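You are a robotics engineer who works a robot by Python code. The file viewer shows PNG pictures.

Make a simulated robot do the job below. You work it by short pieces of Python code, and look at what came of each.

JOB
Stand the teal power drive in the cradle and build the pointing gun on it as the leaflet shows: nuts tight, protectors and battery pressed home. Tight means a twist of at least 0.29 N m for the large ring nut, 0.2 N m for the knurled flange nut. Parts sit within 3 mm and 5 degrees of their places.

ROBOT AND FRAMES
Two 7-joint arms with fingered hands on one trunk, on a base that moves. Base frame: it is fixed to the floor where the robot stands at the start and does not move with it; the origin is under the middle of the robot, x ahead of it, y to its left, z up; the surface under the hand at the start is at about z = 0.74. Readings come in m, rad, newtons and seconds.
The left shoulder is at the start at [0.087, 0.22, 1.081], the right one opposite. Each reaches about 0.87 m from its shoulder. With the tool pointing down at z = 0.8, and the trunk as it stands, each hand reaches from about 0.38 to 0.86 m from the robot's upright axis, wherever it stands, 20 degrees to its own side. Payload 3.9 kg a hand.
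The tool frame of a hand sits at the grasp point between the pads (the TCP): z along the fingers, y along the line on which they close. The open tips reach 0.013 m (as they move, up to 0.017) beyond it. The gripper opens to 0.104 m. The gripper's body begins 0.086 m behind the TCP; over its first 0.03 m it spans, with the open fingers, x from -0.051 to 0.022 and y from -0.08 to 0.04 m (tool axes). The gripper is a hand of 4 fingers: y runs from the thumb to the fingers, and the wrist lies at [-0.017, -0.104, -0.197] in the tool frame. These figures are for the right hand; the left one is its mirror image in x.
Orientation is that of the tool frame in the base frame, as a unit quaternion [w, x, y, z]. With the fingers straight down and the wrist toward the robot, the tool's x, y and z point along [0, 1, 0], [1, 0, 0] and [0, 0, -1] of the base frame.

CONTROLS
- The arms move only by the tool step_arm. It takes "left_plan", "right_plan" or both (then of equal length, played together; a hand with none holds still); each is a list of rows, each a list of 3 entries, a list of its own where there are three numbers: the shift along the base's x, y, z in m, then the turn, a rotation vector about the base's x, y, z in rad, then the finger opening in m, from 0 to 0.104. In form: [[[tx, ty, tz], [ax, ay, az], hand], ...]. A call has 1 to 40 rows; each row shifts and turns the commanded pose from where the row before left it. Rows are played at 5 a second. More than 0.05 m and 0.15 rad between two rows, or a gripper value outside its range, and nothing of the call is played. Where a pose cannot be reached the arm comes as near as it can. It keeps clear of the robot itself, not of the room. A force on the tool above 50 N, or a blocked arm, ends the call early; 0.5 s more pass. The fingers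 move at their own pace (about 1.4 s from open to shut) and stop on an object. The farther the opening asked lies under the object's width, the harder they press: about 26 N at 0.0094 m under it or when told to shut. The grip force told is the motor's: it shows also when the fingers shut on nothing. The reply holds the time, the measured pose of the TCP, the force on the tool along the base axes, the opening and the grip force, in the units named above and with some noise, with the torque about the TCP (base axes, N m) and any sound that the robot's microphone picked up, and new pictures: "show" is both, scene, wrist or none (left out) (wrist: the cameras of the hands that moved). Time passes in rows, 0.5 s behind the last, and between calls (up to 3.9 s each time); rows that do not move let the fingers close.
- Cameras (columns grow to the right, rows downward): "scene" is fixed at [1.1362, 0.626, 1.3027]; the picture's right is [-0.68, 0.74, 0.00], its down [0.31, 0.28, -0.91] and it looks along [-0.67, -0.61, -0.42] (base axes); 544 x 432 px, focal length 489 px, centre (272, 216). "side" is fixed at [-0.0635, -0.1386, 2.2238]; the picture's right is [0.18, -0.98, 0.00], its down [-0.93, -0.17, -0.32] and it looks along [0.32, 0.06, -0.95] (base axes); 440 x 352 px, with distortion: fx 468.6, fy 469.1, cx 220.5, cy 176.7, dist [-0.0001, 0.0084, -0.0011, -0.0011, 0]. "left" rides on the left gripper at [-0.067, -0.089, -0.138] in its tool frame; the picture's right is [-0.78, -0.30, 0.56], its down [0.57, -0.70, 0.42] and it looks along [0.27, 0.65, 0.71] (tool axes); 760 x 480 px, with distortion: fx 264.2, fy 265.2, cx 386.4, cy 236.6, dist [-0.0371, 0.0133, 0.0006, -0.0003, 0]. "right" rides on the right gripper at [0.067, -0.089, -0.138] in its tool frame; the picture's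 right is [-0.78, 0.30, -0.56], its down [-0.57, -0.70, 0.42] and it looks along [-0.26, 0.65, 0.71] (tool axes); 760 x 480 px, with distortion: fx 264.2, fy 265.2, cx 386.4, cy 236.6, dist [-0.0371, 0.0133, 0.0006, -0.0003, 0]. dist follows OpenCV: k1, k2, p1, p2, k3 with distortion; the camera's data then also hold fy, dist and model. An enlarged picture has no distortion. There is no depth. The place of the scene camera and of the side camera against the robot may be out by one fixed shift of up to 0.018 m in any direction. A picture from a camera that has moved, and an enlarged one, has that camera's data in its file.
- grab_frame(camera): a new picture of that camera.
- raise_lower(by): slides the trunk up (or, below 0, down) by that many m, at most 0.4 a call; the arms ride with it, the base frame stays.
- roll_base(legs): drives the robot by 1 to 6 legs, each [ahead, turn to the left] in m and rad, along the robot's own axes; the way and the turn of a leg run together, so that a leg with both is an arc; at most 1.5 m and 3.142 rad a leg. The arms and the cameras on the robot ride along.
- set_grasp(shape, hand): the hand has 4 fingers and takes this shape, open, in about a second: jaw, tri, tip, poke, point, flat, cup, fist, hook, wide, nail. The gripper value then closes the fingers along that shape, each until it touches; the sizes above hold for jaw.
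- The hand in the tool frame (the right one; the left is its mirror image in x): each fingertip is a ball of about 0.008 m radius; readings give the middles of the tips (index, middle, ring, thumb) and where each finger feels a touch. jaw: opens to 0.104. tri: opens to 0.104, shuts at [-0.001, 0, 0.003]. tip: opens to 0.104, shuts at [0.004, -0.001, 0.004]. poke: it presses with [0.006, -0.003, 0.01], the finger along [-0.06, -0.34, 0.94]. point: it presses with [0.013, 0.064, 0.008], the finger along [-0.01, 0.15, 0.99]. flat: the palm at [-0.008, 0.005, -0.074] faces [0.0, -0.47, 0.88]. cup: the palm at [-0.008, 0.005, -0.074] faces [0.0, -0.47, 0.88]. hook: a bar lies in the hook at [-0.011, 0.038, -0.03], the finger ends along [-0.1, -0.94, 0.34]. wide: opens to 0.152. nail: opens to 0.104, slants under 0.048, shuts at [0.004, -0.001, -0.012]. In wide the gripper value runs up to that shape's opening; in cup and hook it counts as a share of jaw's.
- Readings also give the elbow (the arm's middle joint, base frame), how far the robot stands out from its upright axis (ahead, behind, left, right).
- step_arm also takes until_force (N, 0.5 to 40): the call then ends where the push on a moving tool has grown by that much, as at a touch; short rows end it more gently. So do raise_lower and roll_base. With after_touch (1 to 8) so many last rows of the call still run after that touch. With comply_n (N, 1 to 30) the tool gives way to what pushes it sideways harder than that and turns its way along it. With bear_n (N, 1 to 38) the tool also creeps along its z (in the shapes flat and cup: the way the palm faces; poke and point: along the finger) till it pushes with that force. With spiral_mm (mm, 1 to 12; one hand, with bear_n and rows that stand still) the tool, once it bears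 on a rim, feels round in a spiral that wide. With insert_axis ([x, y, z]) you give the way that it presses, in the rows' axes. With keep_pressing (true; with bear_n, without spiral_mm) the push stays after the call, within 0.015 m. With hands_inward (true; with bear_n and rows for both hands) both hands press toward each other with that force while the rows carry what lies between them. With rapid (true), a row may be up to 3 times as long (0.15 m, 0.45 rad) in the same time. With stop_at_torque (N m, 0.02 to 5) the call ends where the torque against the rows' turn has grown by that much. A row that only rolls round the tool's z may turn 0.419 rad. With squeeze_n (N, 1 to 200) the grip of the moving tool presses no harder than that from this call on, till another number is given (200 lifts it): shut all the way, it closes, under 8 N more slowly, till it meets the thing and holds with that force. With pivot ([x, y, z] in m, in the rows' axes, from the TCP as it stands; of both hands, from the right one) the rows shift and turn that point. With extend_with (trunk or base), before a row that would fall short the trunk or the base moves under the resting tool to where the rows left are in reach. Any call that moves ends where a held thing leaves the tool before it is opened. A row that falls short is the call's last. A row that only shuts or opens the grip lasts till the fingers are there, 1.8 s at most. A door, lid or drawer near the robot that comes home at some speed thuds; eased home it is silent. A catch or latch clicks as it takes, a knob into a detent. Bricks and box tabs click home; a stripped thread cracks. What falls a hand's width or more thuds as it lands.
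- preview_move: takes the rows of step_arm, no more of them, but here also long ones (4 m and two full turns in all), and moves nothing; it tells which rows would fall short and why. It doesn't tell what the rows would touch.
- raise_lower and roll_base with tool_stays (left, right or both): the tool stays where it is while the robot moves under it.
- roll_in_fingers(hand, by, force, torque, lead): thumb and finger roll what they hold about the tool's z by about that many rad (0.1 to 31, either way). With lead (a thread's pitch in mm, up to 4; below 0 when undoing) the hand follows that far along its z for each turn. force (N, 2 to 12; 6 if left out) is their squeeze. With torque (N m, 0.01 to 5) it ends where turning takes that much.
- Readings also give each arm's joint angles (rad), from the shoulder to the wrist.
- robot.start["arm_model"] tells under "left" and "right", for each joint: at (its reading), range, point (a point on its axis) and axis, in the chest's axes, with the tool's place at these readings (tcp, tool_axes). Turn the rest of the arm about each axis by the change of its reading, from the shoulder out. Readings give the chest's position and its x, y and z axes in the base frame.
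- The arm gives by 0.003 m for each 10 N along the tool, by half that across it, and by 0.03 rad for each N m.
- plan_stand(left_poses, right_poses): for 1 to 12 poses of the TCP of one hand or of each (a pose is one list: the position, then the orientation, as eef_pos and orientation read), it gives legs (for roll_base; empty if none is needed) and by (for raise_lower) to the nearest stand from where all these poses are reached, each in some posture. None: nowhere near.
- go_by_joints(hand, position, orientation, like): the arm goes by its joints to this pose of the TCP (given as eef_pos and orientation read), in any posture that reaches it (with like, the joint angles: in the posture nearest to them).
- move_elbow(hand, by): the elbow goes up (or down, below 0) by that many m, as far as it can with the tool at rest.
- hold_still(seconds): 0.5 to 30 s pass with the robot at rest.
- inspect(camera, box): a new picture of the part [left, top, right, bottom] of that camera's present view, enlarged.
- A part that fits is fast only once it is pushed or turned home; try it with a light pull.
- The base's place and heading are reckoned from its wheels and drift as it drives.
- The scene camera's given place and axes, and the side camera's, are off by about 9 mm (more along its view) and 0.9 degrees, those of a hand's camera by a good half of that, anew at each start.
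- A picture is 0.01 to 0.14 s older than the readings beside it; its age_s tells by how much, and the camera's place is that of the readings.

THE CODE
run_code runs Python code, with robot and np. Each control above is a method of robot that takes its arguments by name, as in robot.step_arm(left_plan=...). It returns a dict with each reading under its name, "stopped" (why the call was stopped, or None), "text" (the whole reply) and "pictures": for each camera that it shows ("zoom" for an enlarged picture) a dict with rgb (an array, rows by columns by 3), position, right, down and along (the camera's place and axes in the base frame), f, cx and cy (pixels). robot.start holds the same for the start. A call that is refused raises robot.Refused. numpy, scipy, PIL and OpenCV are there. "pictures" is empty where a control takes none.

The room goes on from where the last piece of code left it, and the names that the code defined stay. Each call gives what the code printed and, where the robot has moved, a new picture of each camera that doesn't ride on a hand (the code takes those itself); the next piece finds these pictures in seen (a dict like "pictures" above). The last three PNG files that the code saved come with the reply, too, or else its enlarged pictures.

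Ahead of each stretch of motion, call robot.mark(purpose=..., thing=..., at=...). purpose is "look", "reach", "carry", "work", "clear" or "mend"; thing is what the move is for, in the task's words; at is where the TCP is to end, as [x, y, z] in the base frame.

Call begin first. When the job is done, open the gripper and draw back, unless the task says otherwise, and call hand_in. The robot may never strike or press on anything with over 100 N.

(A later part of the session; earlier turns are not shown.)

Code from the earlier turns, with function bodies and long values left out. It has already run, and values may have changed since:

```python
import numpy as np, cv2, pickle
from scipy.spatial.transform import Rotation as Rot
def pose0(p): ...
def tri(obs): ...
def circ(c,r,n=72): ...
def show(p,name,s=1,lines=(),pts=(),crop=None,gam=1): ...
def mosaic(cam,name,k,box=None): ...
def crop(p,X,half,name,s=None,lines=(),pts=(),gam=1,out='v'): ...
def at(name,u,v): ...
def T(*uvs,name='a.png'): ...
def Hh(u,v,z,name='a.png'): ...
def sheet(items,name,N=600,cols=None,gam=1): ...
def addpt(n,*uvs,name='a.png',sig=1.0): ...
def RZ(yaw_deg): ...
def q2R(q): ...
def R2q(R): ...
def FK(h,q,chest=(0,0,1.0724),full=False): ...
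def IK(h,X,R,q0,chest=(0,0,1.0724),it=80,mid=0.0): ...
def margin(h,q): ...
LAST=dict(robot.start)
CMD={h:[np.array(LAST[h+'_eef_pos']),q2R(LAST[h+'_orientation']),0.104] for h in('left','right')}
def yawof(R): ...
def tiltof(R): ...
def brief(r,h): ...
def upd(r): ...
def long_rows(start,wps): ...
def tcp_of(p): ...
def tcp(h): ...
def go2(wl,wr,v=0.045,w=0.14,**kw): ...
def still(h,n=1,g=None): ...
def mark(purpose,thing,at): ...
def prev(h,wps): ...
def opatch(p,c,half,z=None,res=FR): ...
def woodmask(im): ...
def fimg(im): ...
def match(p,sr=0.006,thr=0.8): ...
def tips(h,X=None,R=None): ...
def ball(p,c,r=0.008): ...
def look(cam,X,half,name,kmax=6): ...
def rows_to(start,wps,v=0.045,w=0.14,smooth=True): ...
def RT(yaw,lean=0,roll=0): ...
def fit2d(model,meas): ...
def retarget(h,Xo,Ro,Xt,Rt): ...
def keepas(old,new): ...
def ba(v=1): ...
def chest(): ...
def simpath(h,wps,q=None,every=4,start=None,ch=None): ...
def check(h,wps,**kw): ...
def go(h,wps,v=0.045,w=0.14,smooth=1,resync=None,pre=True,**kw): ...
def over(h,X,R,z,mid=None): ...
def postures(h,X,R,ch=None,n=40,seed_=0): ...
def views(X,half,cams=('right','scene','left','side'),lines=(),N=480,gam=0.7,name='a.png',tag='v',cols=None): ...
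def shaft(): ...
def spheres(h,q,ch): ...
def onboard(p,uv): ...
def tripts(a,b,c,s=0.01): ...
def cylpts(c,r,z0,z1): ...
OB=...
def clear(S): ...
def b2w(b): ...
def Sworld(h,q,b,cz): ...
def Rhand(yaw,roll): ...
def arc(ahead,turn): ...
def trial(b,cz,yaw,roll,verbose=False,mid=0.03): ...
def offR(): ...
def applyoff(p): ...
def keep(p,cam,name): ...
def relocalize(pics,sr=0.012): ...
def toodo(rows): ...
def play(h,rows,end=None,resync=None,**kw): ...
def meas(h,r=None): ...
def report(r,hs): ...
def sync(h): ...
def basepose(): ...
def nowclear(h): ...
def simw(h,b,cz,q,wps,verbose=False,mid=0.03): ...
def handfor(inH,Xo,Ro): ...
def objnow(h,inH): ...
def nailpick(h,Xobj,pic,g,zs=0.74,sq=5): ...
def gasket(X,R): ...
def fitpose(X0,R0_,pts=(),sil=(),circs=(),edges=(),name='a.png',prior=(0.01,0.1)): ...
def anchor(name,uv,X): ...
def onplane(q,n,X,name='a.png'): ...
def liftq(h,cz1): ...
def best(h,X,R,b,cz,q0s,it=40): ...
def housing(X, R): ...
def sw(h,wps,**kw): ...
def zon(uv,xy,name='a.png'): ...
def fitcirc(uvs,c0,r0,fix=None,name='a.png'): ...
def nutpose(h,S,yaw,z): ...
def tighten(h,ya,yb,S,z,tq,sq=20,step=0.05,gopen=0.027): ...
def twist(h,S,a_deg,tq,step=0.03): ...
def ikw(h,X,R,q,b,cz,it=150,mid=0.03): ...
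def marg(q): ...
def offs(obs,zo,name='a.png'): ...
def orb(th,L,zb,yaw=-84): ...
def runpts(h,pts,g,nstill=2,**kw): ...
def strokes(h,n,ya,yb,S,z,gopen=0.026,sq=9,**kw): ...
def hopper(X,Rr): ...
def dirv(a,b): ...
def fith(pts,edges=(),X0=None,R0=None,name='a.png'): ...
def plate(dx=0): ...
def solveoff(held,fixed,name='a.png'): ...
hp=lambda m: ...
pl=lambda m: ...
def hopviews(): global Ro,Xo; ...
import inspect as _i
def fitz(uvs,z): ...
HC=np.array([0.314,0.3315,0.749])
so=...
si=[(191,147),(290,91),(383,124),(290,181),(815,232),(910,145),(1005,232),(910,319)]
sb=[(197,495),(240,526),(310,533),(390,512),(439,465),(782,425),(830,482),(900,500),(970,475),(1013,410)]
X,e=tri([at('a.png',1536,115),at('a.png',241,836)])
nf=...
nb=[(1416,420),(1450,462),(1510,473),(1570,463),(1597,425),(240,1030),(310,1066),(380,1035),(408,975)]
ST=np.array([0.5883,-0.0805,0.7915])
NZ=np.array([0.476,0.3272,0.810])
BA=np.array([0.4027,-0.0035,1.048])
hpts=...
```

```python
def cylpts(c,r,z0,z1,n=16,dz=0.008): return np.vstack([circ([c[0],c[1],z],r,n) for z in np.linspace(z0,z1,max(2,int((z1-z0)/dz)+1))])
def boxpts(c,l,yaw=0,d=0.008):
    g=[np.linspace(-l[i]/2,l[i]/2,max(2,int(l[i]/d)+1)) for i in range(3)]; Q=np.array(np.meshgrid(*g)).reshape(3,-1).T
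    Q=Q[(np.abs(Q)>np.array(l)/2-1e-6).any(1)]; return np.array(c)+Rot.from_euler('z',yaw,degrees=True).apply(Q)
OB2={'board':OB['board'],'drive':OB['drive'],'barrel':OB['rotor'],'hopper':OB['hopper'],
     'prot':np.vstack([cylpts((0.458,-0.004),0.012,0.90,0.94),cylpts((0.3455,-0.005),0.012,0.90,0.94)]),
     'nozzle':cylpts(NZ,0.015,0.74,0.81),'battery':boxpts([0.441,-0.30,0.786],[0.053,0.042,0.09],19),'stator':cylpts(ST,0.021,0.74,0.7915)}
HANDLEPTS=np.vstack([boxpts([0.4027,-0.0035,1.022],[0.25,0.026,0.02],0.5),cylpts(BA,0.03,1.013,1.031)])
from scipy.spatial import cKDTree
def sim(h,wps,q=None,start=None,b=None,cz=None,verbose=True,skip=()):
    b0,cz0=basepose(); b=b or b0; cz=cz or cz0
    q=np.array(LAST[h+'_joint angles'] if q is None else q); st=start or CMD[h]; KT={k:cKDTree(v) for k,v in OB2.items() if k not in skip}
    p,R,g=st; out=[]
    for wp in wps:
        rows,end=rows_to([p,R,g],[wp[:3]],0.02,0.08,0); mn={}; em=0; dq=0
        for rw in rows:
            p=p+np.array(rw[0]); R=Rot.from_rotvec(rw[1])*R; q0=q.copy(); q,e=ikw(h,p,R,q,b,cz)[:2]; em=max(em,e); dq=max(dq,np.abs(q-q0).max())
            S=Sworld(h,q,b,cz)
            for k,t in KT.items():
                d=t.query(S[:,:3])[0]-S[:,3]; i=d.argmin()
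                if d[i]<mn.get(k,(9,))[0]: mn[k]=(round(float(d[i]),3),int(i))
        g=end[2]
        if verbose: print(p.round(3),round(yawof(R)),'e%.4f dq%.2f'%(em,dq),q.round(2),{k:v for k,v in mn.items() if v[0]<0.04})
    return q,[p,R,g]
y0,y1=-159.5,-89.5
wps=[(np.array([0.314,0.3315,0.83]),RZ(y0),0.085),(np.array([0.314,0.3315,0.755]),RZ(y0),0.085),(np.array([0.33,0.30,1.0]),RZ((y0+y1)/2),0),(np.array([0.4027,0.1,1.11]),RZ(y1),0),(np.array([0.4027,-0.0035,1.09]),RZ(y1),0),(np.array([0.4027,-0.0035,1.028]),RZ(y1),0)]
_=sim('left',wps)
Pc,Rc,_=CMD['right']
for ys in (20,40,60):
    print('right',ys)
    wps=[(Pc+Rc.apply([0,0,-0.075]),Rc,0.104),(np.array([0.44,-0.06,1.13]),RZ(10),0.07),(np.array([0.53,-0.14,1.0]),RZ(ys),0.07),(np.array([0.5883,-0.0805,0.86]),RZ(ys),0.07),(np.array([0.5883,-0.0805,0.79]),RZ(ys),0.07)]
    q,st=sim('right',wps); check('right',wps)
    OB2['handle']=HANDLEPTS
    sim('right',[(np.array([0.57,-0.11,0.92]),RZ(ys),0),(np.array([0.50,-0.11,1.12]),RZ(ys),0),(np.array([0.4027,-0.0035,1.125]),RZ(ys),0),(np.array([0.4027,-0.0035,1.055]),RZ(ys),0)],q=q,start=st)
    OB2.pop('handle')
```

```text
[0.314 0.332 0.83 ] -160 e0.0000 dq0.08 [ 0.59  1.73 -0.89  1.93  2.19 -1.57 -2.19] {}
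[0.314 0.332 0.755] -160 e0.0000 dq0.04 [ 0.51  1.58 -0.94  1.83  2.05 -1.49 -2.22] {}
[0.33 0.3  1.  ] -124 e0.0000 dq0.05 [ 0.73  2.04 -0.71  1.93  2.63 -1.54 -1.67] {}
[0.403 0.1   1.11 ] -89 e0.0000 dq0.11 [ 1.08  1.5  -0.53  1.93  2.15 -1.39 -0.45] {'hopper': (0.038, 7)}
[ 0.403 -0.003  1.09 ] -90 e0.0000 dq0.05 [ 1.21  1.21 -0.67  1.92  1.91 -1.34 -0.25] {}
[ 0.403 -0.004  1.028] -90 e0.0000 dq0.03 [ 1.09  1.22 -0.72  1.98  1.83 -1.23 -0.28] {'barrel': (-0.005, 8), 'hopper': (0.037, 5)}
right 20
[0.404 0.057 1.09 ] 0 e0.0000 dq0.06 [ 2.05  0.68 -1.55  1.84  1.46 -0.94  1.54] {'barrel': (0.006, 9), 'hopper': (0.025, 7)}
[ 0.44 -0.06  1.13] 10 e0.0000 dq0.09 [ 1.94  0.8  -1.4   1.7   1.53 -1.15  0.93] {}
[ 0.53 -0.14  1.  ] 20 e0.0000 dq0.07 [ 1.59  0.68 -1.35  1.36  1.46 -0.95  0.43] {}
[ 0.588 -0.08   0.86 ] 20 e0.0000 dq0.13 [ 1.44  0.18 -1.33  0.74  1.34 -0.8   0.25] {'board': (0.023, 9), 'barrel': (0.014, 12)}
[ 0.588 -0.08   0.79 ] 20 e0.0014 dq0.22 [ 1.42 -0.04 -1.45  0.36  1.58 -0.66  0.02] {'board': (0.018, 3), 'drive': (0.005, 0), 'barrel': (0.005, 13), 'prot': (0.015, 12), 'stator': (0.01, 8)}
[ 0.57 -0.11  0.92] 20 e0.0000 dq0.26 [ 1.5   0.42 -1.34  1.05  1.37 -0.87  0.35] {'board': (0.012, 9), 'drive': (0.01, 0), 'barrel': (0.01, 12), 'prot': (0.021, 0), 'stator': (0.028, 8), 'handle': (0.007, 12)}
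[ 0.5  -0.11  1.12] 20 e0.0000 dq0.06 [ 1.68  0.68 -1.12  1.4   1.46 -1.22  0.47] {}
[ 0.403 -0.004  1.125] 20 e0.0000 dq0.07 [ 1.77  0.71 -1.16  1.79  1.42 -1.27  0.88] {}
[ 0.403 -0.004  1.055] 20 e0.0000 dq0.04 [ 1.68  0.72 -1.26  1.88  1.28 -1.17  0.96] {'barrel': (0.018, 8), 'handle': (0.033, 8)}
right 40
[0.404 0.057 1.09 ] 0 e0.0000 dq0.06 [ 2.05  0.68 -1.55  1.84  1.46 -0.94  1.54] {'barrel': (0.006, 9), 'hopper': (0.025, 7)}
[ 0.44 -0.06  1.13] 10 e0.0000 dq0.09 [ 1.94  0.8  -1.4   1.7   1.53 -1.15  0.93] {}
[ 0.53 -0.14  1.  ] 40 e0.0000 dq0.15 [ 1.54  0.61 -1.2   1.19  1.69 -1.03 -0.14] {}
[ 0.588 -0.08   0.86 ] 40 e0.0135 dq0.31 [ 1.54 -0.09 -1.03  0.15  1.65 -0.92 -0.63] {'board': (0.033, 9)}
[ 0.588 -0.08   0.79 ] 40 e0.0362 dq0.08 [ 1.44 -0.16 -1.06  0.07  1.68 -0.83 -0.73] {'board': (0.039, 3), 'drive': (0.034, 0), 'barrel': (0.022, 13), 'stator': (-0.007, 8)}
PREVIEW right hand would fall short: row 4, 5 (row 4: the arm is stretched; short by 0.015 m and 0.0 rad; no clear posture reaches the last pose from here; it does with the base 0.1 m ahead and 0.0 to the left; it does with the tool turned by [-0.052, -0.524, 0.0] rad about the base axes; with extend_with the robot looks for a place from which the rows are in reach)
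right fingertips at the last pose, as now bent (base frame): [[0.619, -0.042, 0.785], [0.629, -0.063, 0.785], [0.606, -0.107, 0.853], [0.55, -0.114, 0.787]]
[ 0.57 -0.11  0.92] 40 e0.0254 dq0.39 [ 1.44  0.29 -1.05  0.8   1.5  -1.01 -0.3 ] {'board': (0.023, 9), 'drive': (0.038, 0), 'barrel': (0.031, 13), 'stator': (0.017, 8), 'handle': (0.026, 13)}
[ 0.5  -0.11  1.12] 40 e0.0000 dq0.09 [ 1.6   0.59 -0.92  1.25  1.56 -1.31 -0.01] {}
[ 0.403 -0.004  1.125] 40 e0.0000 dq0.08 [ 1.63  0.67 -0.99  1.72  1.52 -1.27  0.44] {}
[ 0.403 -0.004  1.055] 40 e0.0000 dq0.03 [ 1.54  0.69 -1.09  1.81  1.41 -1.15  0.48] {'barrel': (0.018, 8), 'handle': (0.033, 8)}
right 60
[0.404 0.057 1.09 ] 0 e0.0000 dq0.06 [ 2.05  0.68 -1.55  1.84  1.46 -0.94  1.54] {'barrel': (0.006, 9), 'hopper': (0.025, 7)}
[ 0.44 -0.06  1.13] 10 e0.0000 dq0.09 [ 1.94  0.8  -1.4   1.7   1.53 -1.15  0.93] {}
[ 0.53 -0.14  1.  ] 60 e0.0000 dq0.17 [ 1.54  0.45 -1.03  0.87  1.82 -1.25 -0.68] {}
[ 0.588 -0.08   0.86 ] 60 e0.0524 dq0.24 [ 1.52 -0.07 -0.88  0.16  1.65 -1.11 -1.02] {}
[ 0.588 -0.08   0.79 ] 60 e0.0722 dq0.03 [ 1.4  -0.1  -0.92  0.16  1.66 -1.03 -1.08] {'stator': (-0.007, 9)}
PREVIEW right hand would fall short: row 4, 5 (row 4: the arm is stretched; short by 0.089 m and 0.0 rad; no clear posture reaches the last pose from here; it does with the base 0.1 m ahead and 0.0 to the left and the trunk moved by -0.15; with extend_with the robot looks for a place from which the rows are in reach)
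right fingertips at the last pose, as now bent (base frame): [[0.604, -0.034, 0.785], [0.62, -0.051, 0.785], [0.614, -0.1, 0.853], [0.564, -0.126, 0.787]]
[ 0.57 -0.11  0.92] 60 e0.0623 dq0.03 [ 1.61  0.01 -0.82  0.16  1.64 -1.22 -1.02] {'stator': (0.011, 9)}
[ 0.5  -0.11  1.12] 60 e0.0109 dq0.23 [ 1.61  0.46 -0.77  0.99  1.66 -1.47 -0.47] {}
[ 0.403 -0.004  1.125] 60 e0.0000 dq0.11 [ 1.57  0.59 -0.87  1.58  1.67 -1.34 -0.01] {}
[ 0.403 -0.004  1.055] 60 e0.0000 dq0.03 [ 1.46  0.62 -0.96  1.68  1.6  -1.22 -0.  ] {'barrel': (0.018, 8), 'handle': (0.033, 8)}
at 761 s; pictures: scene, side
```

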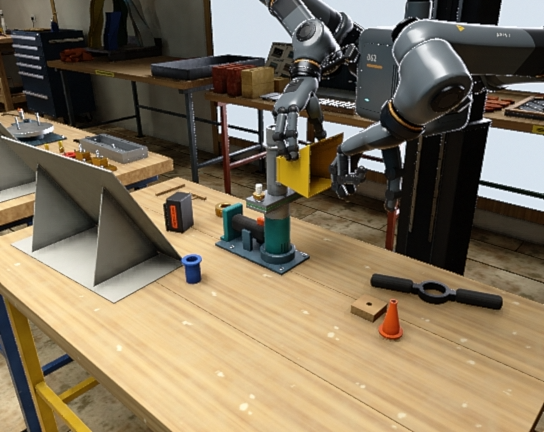

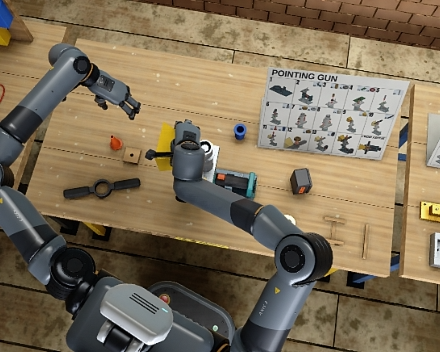

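```python
Pc,Rc,_=CMD['right']
WR=[(Pc+Rc.apply([0,0,-0.08]),Rc,0.104),(np.array([0.41,-0.05,1.135]),RZ(15),0.07),(np.array([0.42,-0.19,1.04]),RZ(45),0.07)]
qR,stR=sim('right',WR)
b0,cz0=basepose(); print(b0,cz0)
OB2['handle']=HANDLEPTS
for ah,tn in [(0.08,0),(0.11,0),(0.12,-0.12),(0.14,0)]:
    hd=b0[2]+tn/2; b=(b0[0]+ah*np.cos(hd),b0[1]+ah*np.sin(hd),b0[2]+tn)
    Rz=Rot.from_euler('z',tn); p=np.array([b[0],b[1],0])+Rz.apply(stR[0]-[b0[0],b0[1],0])
    for ys in (40,55):
        print('drive',ah,tn,np.round(b,3),'yaw',ys,p.round(3))
        sim('right',[(np.array([0.575,-0.10,0.92]),RZ(ys),0.07),(np.array([0.5883,-0.0805,0.86]),RZ(ys),0.07),(np.array([0.5883,-0.0805,0.79]),RZ(ys),0.07),(np.array([0.575,-0.10,0.92]),RZ(ys),0),(np.array([0.50,-0.11,1.12]),RZ(ys),0),(np.array([0.4027,-0.0035,1.125]),RZ(ys),0),(np.array([0.4027,-0.0035,1.055]),RZ(ys),0)],q=qR,start=[p,Rz*stR[1],0.07],b=b,skip=('stator',))
OB2.pop('handle');
```

```text
[0.404 0.056 1.095] 0 e0.0000 dq0.07 [ 2.06  0.69 -1.55  1.84  1.47 -0.95  1.53] {'barrel': (0.006, 9), 'hopper': (0.027, 7)}
[ 0.41  -0.05   1.135] 15 e0.0000 dq0.11 [ 1.95  0.86 -1.38  1.81  1.57 -1.13  0.9 ] {}
[ 0.42 -0.19  1.04] 45 e0.0000 dq0.12 [ 1.5   1.06 -1.16  1.73  1.81 -1.04 -0.1 ] {}
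(np.float64(-0.14820313417360292), np.float64(0.04436825368252509), np.float64(-0.3028030436246046)) 1.1272999999999997
drive 0.08 0 [-0.072  0.021 -0.303] yaw 40 [ 0.496 -0.214  1.04 ]
[ 0.575 -0.1    0.92 ] 40 e0.0000 dq0.05 [ 1.41  0.58 -1.26  1.41  1.44 -0.9   0.12] {}
[ 0.588 -0.08   0.86 ] 40 e0.0000 dq0.04 [ 1.33  0.45 -1.27  1.27  1.36 -0.83  0.09] {'board': (0.033, 9)}
[ 0.588 -0.08   0.79 ] 40 e0.0000 dq0.04 [ 1.23  0.36 -1.29  1.15  1.29 -0.75  0.03] {'board': (0.021, 2)}
[ 0.575 -0.1    0.92 ] 40 e0.0000 dq0.05 [ 1.33  0.55 -1.14  1.4   1.35 -0.98  0.1 ] {'board': (0.026, 3)}
[ 0.5  -0.11  1.12] 40 e0.0000 dq0.05 [ 1.55  0.79 -0.94  1.68  1.58 -1.28  0.25] {}
[ 0.403 -0.004  1.125] 40 e0.0000 dq0.05 [ 1.67  0.78 -1.01  2.01  1.53 -1.25  0.66] {}
[ 0.403 -0.004  1.055] 40 e0.0000 dq0.04 [ 1.58  0.8  -1.13  2.1   1.38 -1.14  0.72] {'barrel': (0.018, 8), 'handle': (0.033, 8)}
drive 0.08 0 [-0.072  0.021 -0.303] yaw 55 [ 0.496 -0.214  1.04 ]
[ 0.575 -0.1    0.92 ] 55 e0.0000 dq0.07 [ 1.39  0.51 -1.15  1.26  1.63 -1.   -0.32] {}
[ 0.588 -0.08   0.86 ] 55 e0.0000 dq0.05 [ 1.32  0.37 -1.15  1.1   1.56 -0.95 -0.39] {}
[ 0.588 -0.08   0.79 ] 55 e0.0000 dq0.04 [ 1.22  0.27 -1.14  0.97  1.51 -0.88 -0.49] {'board': (0.016, 2)}
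[ 0.575 -0.1    0.92 ] 55 e0.0000 dq0.06 [ 1.31  0.47 -1.02  1.26  1.51 -1.08 -0.32] {'board': (0.023, 2)}
[ 0.5  -0.11  1.12] 55 e0.0000 dq0.05 [ 1.51  0.72 -0.85  1.56  1.7  -1.35 -0.09] {}
[ 0.403 -0.004  1.125] 55 e0.0000 dq0.06 [ 1.59  0.74 -0.92  1.94  1.65 -1.26  0.33] {}
[ 0.403 -0.004  1.055] 55 e0.0000 dq0.04 [ 1.5   0.76 -1.03  2.03  1.52 -1.14  0.35] {'barrel': (0.018, 8), 'handle': (0.033, 8)}
drive 0.11 0 [-0.043  0.012 -0.303] yaw 40 [ 0.525 -0.223  1.04 ]
[ 0.575 -0.1    0.92 ] 40 e0.0000 dq0.05 [ 1.4   0.66 -1.29  1.57  1.38 -0.88  0.24] {}
[ 0.588 -0.08   0.86 ] 40 e0.0000 dq0.04 [ 1.32  0.53 -1.32  1.44  1.29 -0.82  0.22] {'board': (0.033, 9)}
[ 0.588 -0.08   0.79 ] 40 e0.0000 dq0.03 [ 1.21  0.45 -1.34  1.34  1.2  -0.74  0.19] {'board': (0.021, 2)}
[ 0.575 -0.1    0.92 ] 40 e0.0000 dq0.05 [ 1.31  0.62 -1.17  1.57  1.31 -0.96  0.21] {'board': (0.026, 3)}
[ 0.5  -0.11  1.12] 40 e0.0000 dq0.04 [ 1.55  0.86 -0.95  1.81  1.59 -1.26  0.33] {}
[ 0.403 -0.004  1.125] 40 e0.0000 dq0.05 [ 1.69  0.82 -1.01  2.1   1.54 -1.24  0.74] {}
[ 0.403 -0.004  1.055] 40 e0.0000 dq0.05 [ 1.6   0.82 -1.14  2.19  1.37 -1.14  0.81] {'barrel': (0.018, 8), 'handle': (0.033, 8)}
drive 0.11 0 [-0.043  0.012 -0.303] yaw 55 [ 0.525 -0.223  1.04 ]
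[ 0.575 -0.1    0.92 ] 55 e0.0000 dq0.06 [ 1.37  0.6  -1.19  1.45  1.6  -0.96 -0.2 ] {}
[ 0.588 -0.08   0.86 ] 55 e0.0000 dq0.04 [ 1.3   0.47 -1.2   1.31  1.52 -0.91 -0.25] {}
[ 0.588 -0.08   0.79 ] 55 e0.0000 dq0.03 [ 1.19  0.38 -1.21  1.2   1.45 -0.84 -0.33] {'board': (0.016, 2)}
[ 0.575 -0.1    0.92 ] 55 e0.0000 dq0.05 [ 1.29  0.56 -1.07  1.44  1.49 -1.05 -0.21] {'board': (0.023, 2)}
[ 0.5  -0.11  1.12] 55 e0.0000 dq0.04 [ 1.5   0.79 -0.86  1.7   1.72 -1.32 -0.  ] {}
[ 0.403 -0.004  1.125] 55 e0.0000 dq0.05 [ 1.61  0.78 -0.93  2.04  1.66 -1.24  0.41] {}
[ 0.403 -0.004  1.055] 55 e0.0000 dq0.04 [ 1.51  0.79 -1.04  2.13  1.51 -1.13  0.44] {'barrel': (0.018, 8), 'handle': (0.033, 8)}
drive 0.12 -0.12 [-0.036  0.002 -0.423] yaw 40 [ 0.5   -0.299  1.04 ]
[ 0.575 -0.1    0.92 ] 40 e0.0000 dq0.06 [ 1.44  0.45 -1.27  1.45  1.38 -0.91  0.18] {}
[ 0.588 -0.08   0.86 ] 40 e0.0000 dq0.04 [ 1.37  0.32 -1.31  1.3   1.31 -0.84  0.15] {'board': (0.033, 9)}
[ 0.588 -0.08   0.79 ] 40 e0.0000 dq0.03 [ 1.26  0.24 -1.34  1.19  1.24 -0.75  0.1 ] {'board': (0.021, 2)}
[ 0.575 -0.1    0.92 ] 40 e0.0000 dq0.05 [ 1.37  0.42 -1.18  1.44  1.31 -0.97  0.16] {'board': (0.026, 3)}
[ 0.5  -0.11  1.12] 40 e0.0000 dq0.05 [ 1.6   0.66 -0.96  1.71  1.57 -1.26  0.3 ] {}
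[ 0.403 -0.004  1.125] 40 e0.0000 dq0.05 [ 1.74  0.64 -1.02  2.01  1.52 -1.23  0.72] {}
[ 0.403 -0.004  1.055] 40 e0.0000 dq0.04 [ 1.65  0.65 -1.16  2.1   1.36 -1.13  0.78] {'barrel': (0.018, 8), 'handle': (0.033, 8)}
drive 0.12 -0.12 [-0.036  0.002 -0.423] yaw 55 [ 0.5   -0.299  1.04 ]
[ 0.575 -0.1    0.92 ] 55 e0.0000 dq0.06 [ 1.42  0.39 -1.17  1.31  1.58 -1.   -0.26] {}
[ 0.588 -0.08   0.86 ] 55 e0.0000 dq0.05 [ 1.35  0.25 -1.19  1.15  1.52 -0.94 -0.32] {}
[ 0.588 -0.08   0.79 ] 55 e0.0000 dq0.04 [ 1.25  0.16 -1.21  1.02  1.48 -0.86 -0.42] {'board': (0.016, 2)}
[ 0.575 -0.1    0.92 ] 55 e0.0000 dq0.06 [ 1.35  0.36 -1.08  1.31  1.5  -1.06 -0.26] {'board': (0.023, 2)}
[ 0.5  -0.11  1.12] 55 e0.0000 dq0.05 [ 1.57  0.6  -0.88  1.6   1.7  -1.32 -0.03] {}
[ 0.403 -0.004  1.125] 55 e0.0000 dq0.06 [ 1.66  0.6  -0.94  1.95  1.64 -1.24  0.38] {}
[ 0.403 -0.004  1.055] 55 e0.0000 dq0.04 [ 1.57  0.62 -1.07  2.04  1.51 -1.12  0.41] {'barrel': (0.018, 8), 'handle': (0.033, 8)}
drive 0.14 0 [-0.015  0.003 -0.303] yaw 40 [ 0.554 -0.232  1.04 ]
[ 0.575 -0.1    0.92 ] 40 e0.0000 dq0.06 [ 1.39  0.72 -1.3   1.71  1.32 -0.88  0.35] {}
[ 0.588 -0.08   0.86 ] 40 e0.0000 dq0.04 [ 1.31  0.59 -1.34  1.59  1.21 -0.82  0.35] {'board': (0.033, 9)}
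[ 0.588 -0.08   0.79 ] 40 e0.0000 dq0.03 [ 1.19  0.51 -1.37  1.49  1.1  -0.74  0.32] {'board': (0.021, 2)}
[ 0.575 -0.1    0.92 ] 40 e0.0000 dq0.04 [ 1.3   0.68 -1.2   1.71  1.26 -0.96  0.32] {'board': (0.026, 3)}
[ 0.5  -0.11  1.12] 40 e0.0000 dq0.04 [ 1.55  0.91 -0.95  1.93  1.6  -1.25  0.41] {}
[ 0.403 -0.004  1.125] 40 e0.0000 dq0.05 [ 1.71  0.84 -1.01  2.19  1.55 -1.24  0.83] {}
[ 0.403 -0.004  1.055] 40 e0.0000 dq0.05 [ 1.62  0.84 -1.15  2.28  1.35 -1.14  0.89] {'barrel': (0.018, 8), 'handle': (0.033, 8)}
drive 0.14 0 [-0.015  0.003 -0.303] yaw 55 [ 0.554 -0.232  1.04 ]
[ 0.575 -0.1    0.92 ] 55 e0.0000 dq0.05 [ 1.36  0.67 -1.21  1.61  1.55 -0.93 -0.09] {}
[ 0.588 -0.08   0.86 ] 55 e0.0000 dq0.04 [ 1.29  0.55 -1.24  1.48  1.46 -0.87 -0.12] {}
[ 0.588 -0.08   0.79 ] 55 e0.0000 dq0.03 [ 1.18  0.47 -1.27  1.39  1.38 -0.8  -0.19] {'board': (0.016, 2)}
[ 0.575 -0.1    0.92 ] 55 e0.0000 dq0.04 [ 1.27  0.63 -1.1   1.6   1.47 -1.01 -0.1 ] {'board': (0.023, 2)}
[ 0.5  -0.11  1.12] 55 e0.0000 dq0.04 [ 1.5   0.85 -0.87  1.83  1.73 -1.29  0.07] {}
[ 0.403 -0.004  1.125] 55 e0.0000 dq0.05 [ 1.63  0.81 -0.92  2.13  1.66 -1.23  0.49] {}
[ 0.403 -0.004  1.055] 55 e0.0000 dq0.05 [ 1.53  0.82 -1.05  2.22  1.49 -1.12  0.53] {'barrel': (0.018, 8), 'handle': (0.033, 8)}
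at 761 s; pictures: none, as the robot has not moved
```

```python
def go2(wl,wr,v=0.045,w=0.14,smooth=1,delayL=0,delayR=0,**kw):
    rl,el=rows_to(CMD['left'],wl,v,w,smooth); rr,er=rows_to(CMD['right'],wr,v,w,smooth)
    z=lambda g:[[0,0,0],[0,0,0],float(g)]
    rl=[z(CMD['left'][2])]*delayL+rl; rr=[z(CMD['right'][2])]*delayR+rr
    n=max(len(rl),len(rr)); rl+=[z(el[2])]*(n-len(rl)); rr+=[z(er[2])]*(n-len(rr))
    rl=toodo(rl); rr=toodo(rr)
    for i in range(0,n,40):
        r=robot.step_arm(left_plan=rl[i:i+40],right_plan=rr[i:i+40],**kw)
        if r['stopped'] or 'out of reach' in r['text']: break
    CMD['left']=el; CMD['right']=er; report(r,['left','right'])
    if r['stopped'] or 'out of reach' in r['text']: sync('left'); sync('right')
    return r
Pc,Rc,_=CMD['right']
mark('clear','yellow hopper',Pc+Rc.apply([0,0,-0.08]))
r=play('right',[[[0,0,0],[0,0,0],0.104]])
print(LAST['right_fingertips'])
r=go('right',[(Pc+Rc.apply([0,0,-0.03]),Rc,0.104,0.012),(Pc+Rc.apply([0,0,-0.08]),Rc,0.104,0.03)],smooth=0,pre=False)
WR=[(np.array([0.41,-0.05,1.135]),RZ(15),0.07),(np.array([0.42,-0.19,1.04]),RZ(40),0.07)]
WL=[(np.array([0.36,0.325,0.90]),RZ(-140),0.085),(np.array([0.314,0.3315,0.80]),RZ(-159.5),0.085,0.035)]
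mark('reach','two-arm handle',WL[-1][0])
r=go2(WL,WR)
print(tips('left'))
views(HC,0.06,cams=('left','scene','side'),lines=[circ([0.314,0.3315,0.758],0.0298),circ([0.314,0.3315,0.758],0.0232)],N=600)
```

```text
right t 762.8 pos [0.4038 0.0764 1.017 ] yaw -0.3 tilt [-0.1 14.9] -cmd [ 0.1  0.2 -0.3] F [0.0, 0.2, 0.2] T [-0.03, -0.02, -0.01] open 0.1021 grip 0.0 q [ 2.12  0.58 -1.78  1.86  1.32 -0.75  1.75]
    right_mean force: [-0.04, -0.27, 0.31]
[[0.0115, 0.0597, 0.0034], [-0.011, 0.0602, 0.0048], [-0.0303, -0.0068, -0.0553], [-0.0003, -0.061, 0.0013]]
right t 764.3 pos [0.403  0.0546 1.095 ] yaw -0.3 tilt [-0.1 15. ] -cmd [-0.8 -0.9  0.4] F [0.0, -0.3, 0.3] T [-0.01, -0.03, -0.02] open 0.1021 grip 0.1 q [ 2.19  0.69 -1.68  1.85  1.56 -0.83  1.54]
left t 766.8 pos [0.3129 0.3308 0.8007] yaw -159.5 tilt [ 0.1 -0.3] -cmd [-1.1 -0.7  0.7] F [-0.2, -0.1, 0.5] T [0.01, 0.01, 0.01] open 0.0839 grip 0.2 q [ 0.74  1.7  -1.12  1.91  2.17 -1.48 -2.23]
right t 766.8 pos [ 0.4193 -0.1905  1.0403] yaw 40.1 tilt [-0.1  0.2] -cmd [-0.7 -0.5  0.3] F [-0.6, 0.2, -0.1] T [-0.02, 0.03, 0.02] open 0.0697 grip 0.0 q [ 1.8   1.12 -1.55  1.77  1.97 -0.83 -0.05]
[[0.2627 0.3246 0.7965]
 [0.2703 0.3039 0.7975]
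 [0.3296 0.3065 0.8564]
 [0.3613 0.3488 0.7978]]
at 767 s; pictures: scene, side, a.png
```

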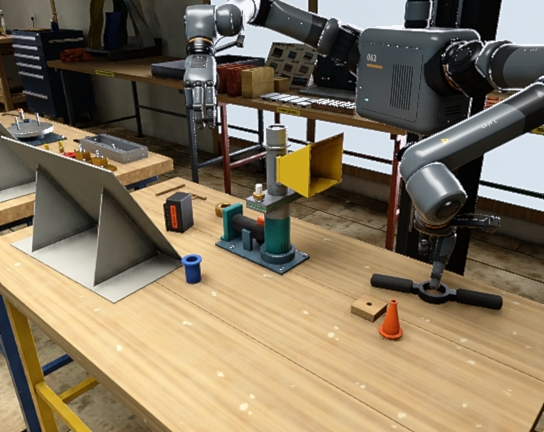

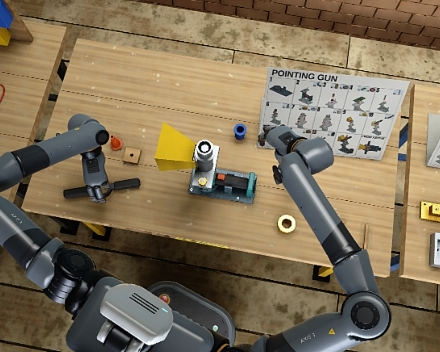

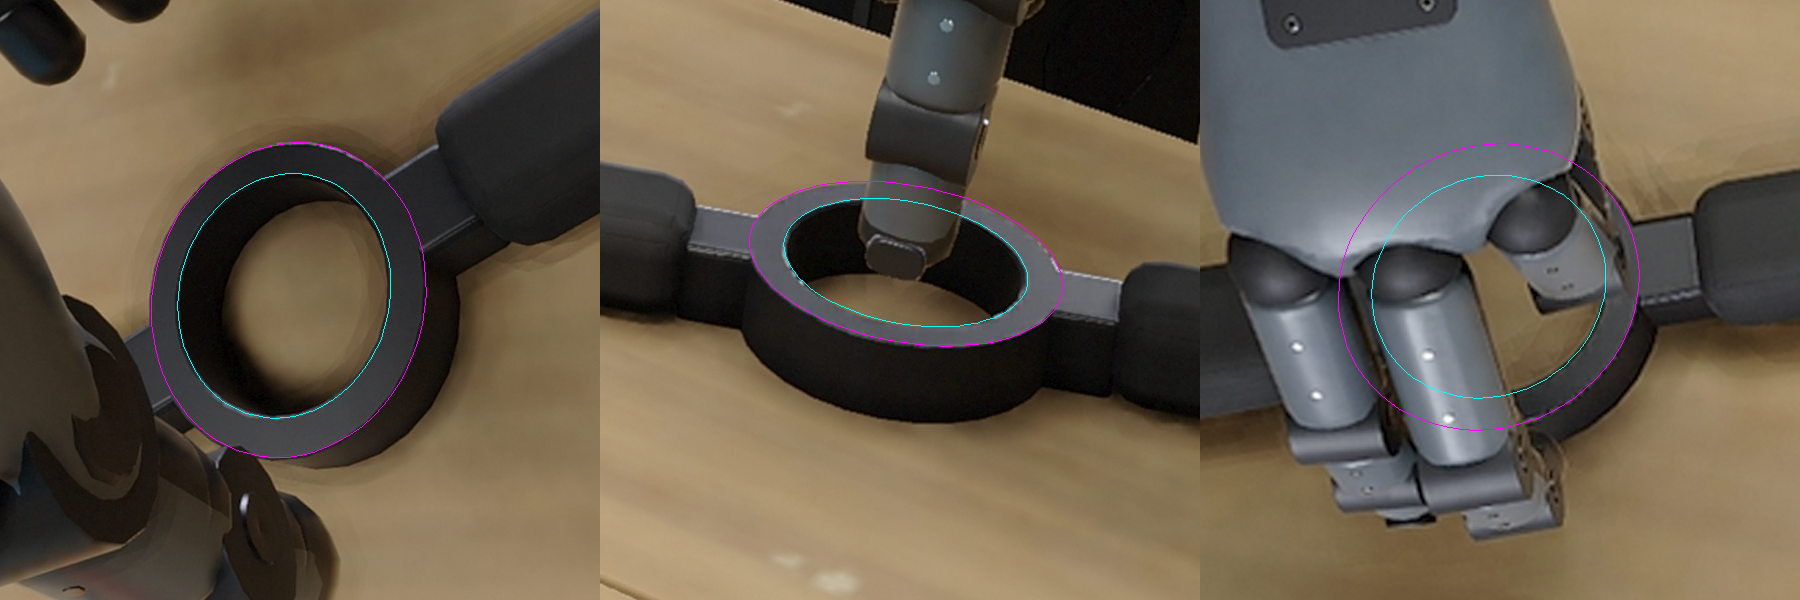

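```python
Pg=np.array([0.3148,0.3322,0.7545])
mark('reach','two-arm handle',Pg)
r=go('left',[(Pg+[0,0,0.012],RZ(-159.5),0.08,0.02),(Pg,RZ(-159.5),0.08,0.005)],smooth=0,pre=False,until_force=3)
print(tips('left'))
r=play('left',[[[0,0,0],[0,0,0],0.0]],squeeze_n=20)
print(tips('left'))
views(HC,0.06,cams=('left','scene','side'),lines=[circ([0.314,0.3315,0.758],0.0298),circ([0.314,0.3315,0.758],0.0232)],N=600)
```

```text
left t 769.1 pos [0.3149 0.33   0.7555] yaw -159.5 tilt [-0.  -0.4] -cmd [ 0.1 -2.2  1. ] F [0.7, 0.0, 0.5] T [0.03, -0.01, 0.03] open 0.079 grip 0.0 q [ 0.75  1.62 -1.22  1.84  2.12 -1.42 -2.26]
[[0.2669 0.3233 0.751 ]
 [0.2752 0.3032 0.7514]
 [0.3327 0.3043 0.8085]
 [0.3612 0.3459 0.7511]]
left t 770.6 pos [0.3149 0.3302 0.7558] yaw -159.5 tilt [ 0.1 -0.3] -cmd [ 0.1 -2.   1.3] F [-0.2, -0.6, 0.8] T [0.0, -0.02, 0.0] open 0.0546 grip 17.7 q [ 0.75  1.62 -1.22  1.84  2.12 -1.42 -2.26]
    left_mean force: [0.03, -0.04, -0.17] | left_touch: [[-0.0075, 0.0273, 0.0038], -, -, [0.0, -0.0304, 0.0034]]
[[0.2809 0.3283 0.7518]
 [0.288  0.3079 0.7516]
 [0.3326 0.3045 0.8089]
 [0.3522 0.3438 0.7527]]
at 771 s; pictures: scene, side, a.png
```

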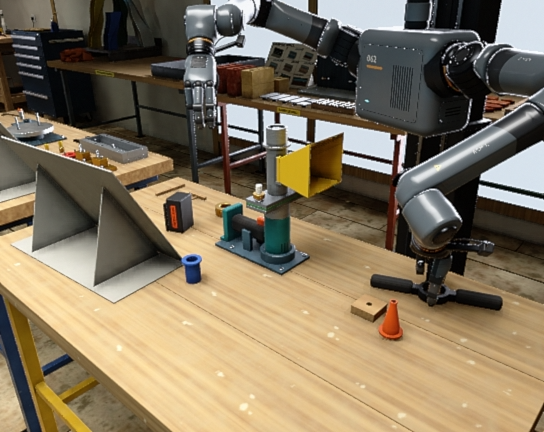

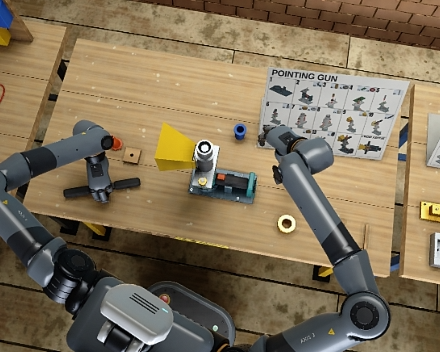

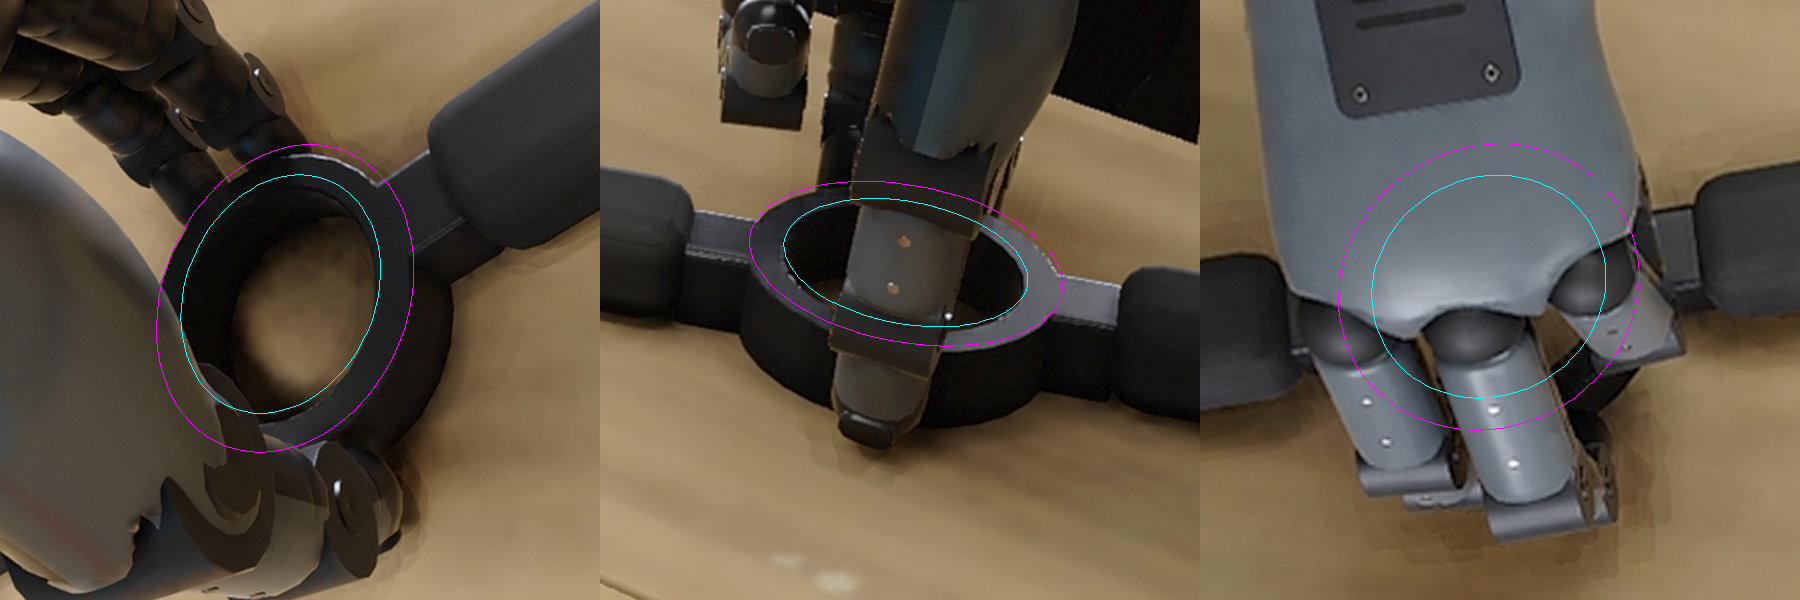

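```python
Pc,Rc,_=CMD['left']
mark('carry','two-arm handle',Pc+[0,0,0.02])
r=play('left',[[[0,0,0],[0,0,0],0.0]]*2+[[[0,0,0.002],[0,0,0],0.0]]*2+[[[0,0,0.005],[0,0,0],0.0]]*3,squeeze_n=25)
print(tips('left'))
views(HC+[0,0,0.02],0.14,cams=('left','scene','side'),N=600)
```

```text
left t 772.5 pos [0.3149 0.3306 0.7741] yaw -159.5 tilt [ 0.2 -0.3] -cmd [ 0.1 -1.6  0.6] F [0.6, 0.3, -0.1] T [-0.03, 0.02, -0.01] open 0.0471 grip 24.9 q [ 0.77  1.66 -1.2   1.87  2.14 -1.44 -2.24]
    left_touch: [[-0.0087, 0.0274, 0.0051], [0.0097, 0.0285, 0.0043], -, [-0.001, -0.03, 0.0039]]
[[0.2806 0.3292 0.7701]
 [0.2891 0.3099 0.7703]
 [0.3299 0.3045 0.8385]
 [0.3478 0.3433 0.7712]]
at 772 s; pictures: scene, side, a.png
```

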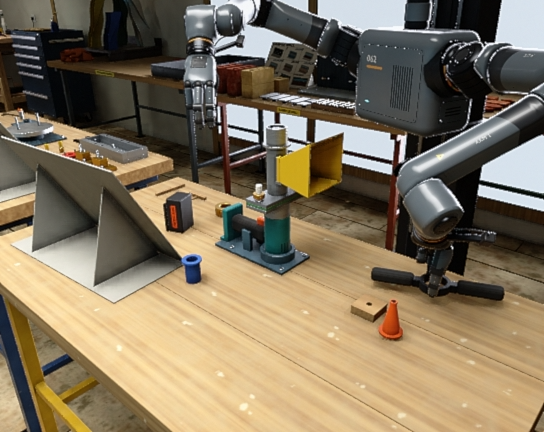

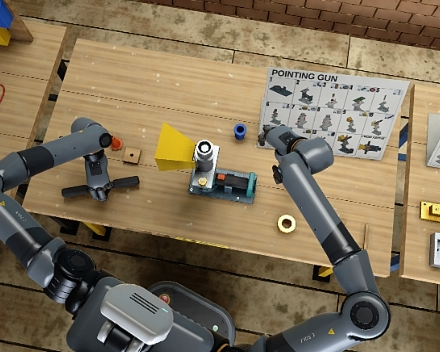

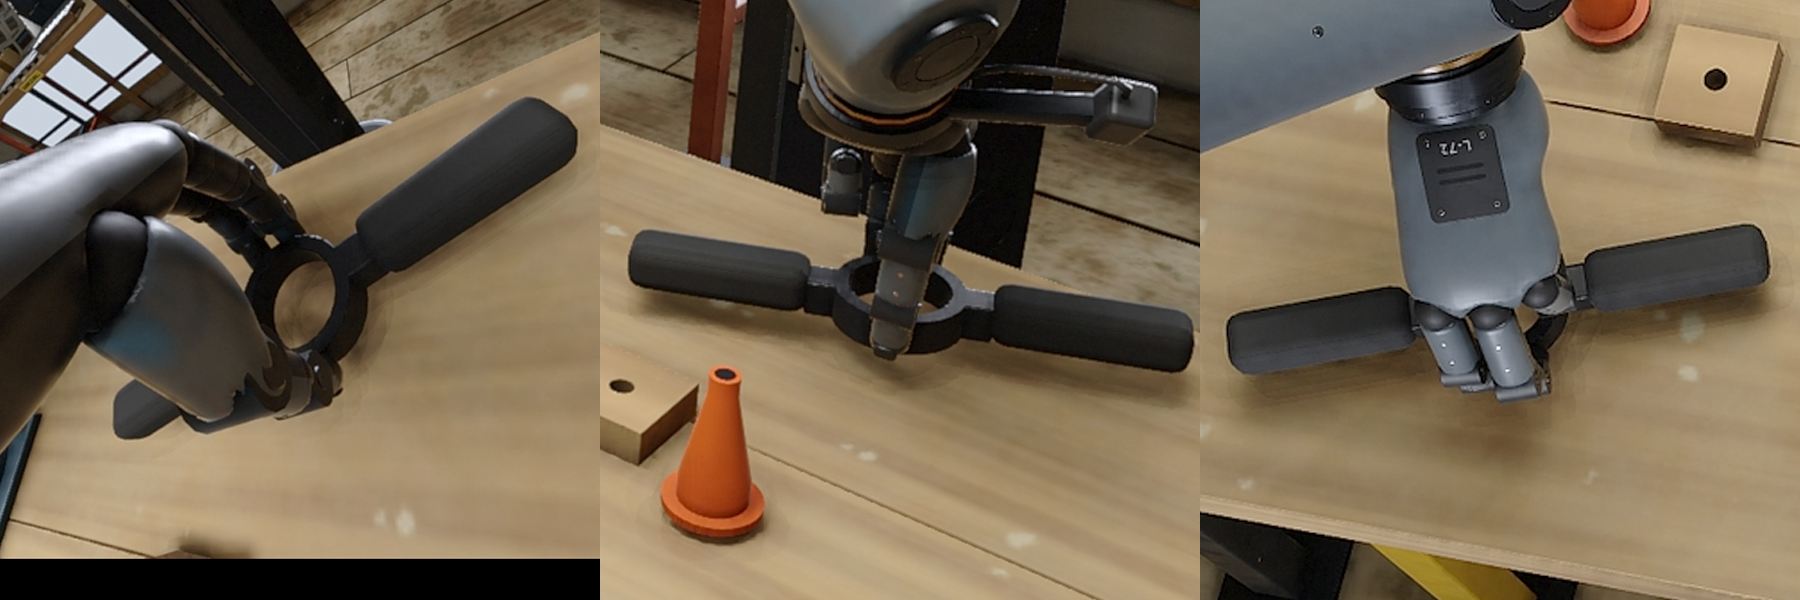

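```python
Hc=np.array([0.314,0.3335,0.768])
look('left',Hc,0.04,'h1'); look('scene',Hc,0.135,'h2'); look('side',Hc,0.135,'h3')
look('right',BA,0.035,'b1'); look('scene',BA,0.035,'b2'); look('side',BA,0.035,'b3')
sheet([('h1',Hc,0.045),('h2',Hc,0.135),('h3',Hc,0.135),('b1',BA-[0,0,0.012],0.04),('b2',BA-[0,0,0.012],0.04),('b3',BA-[0,0,0.012],0.04)],'a.png',N=640,cols=3,gam=0.6)
```

```text
at 772 s; pictures: a.png
```

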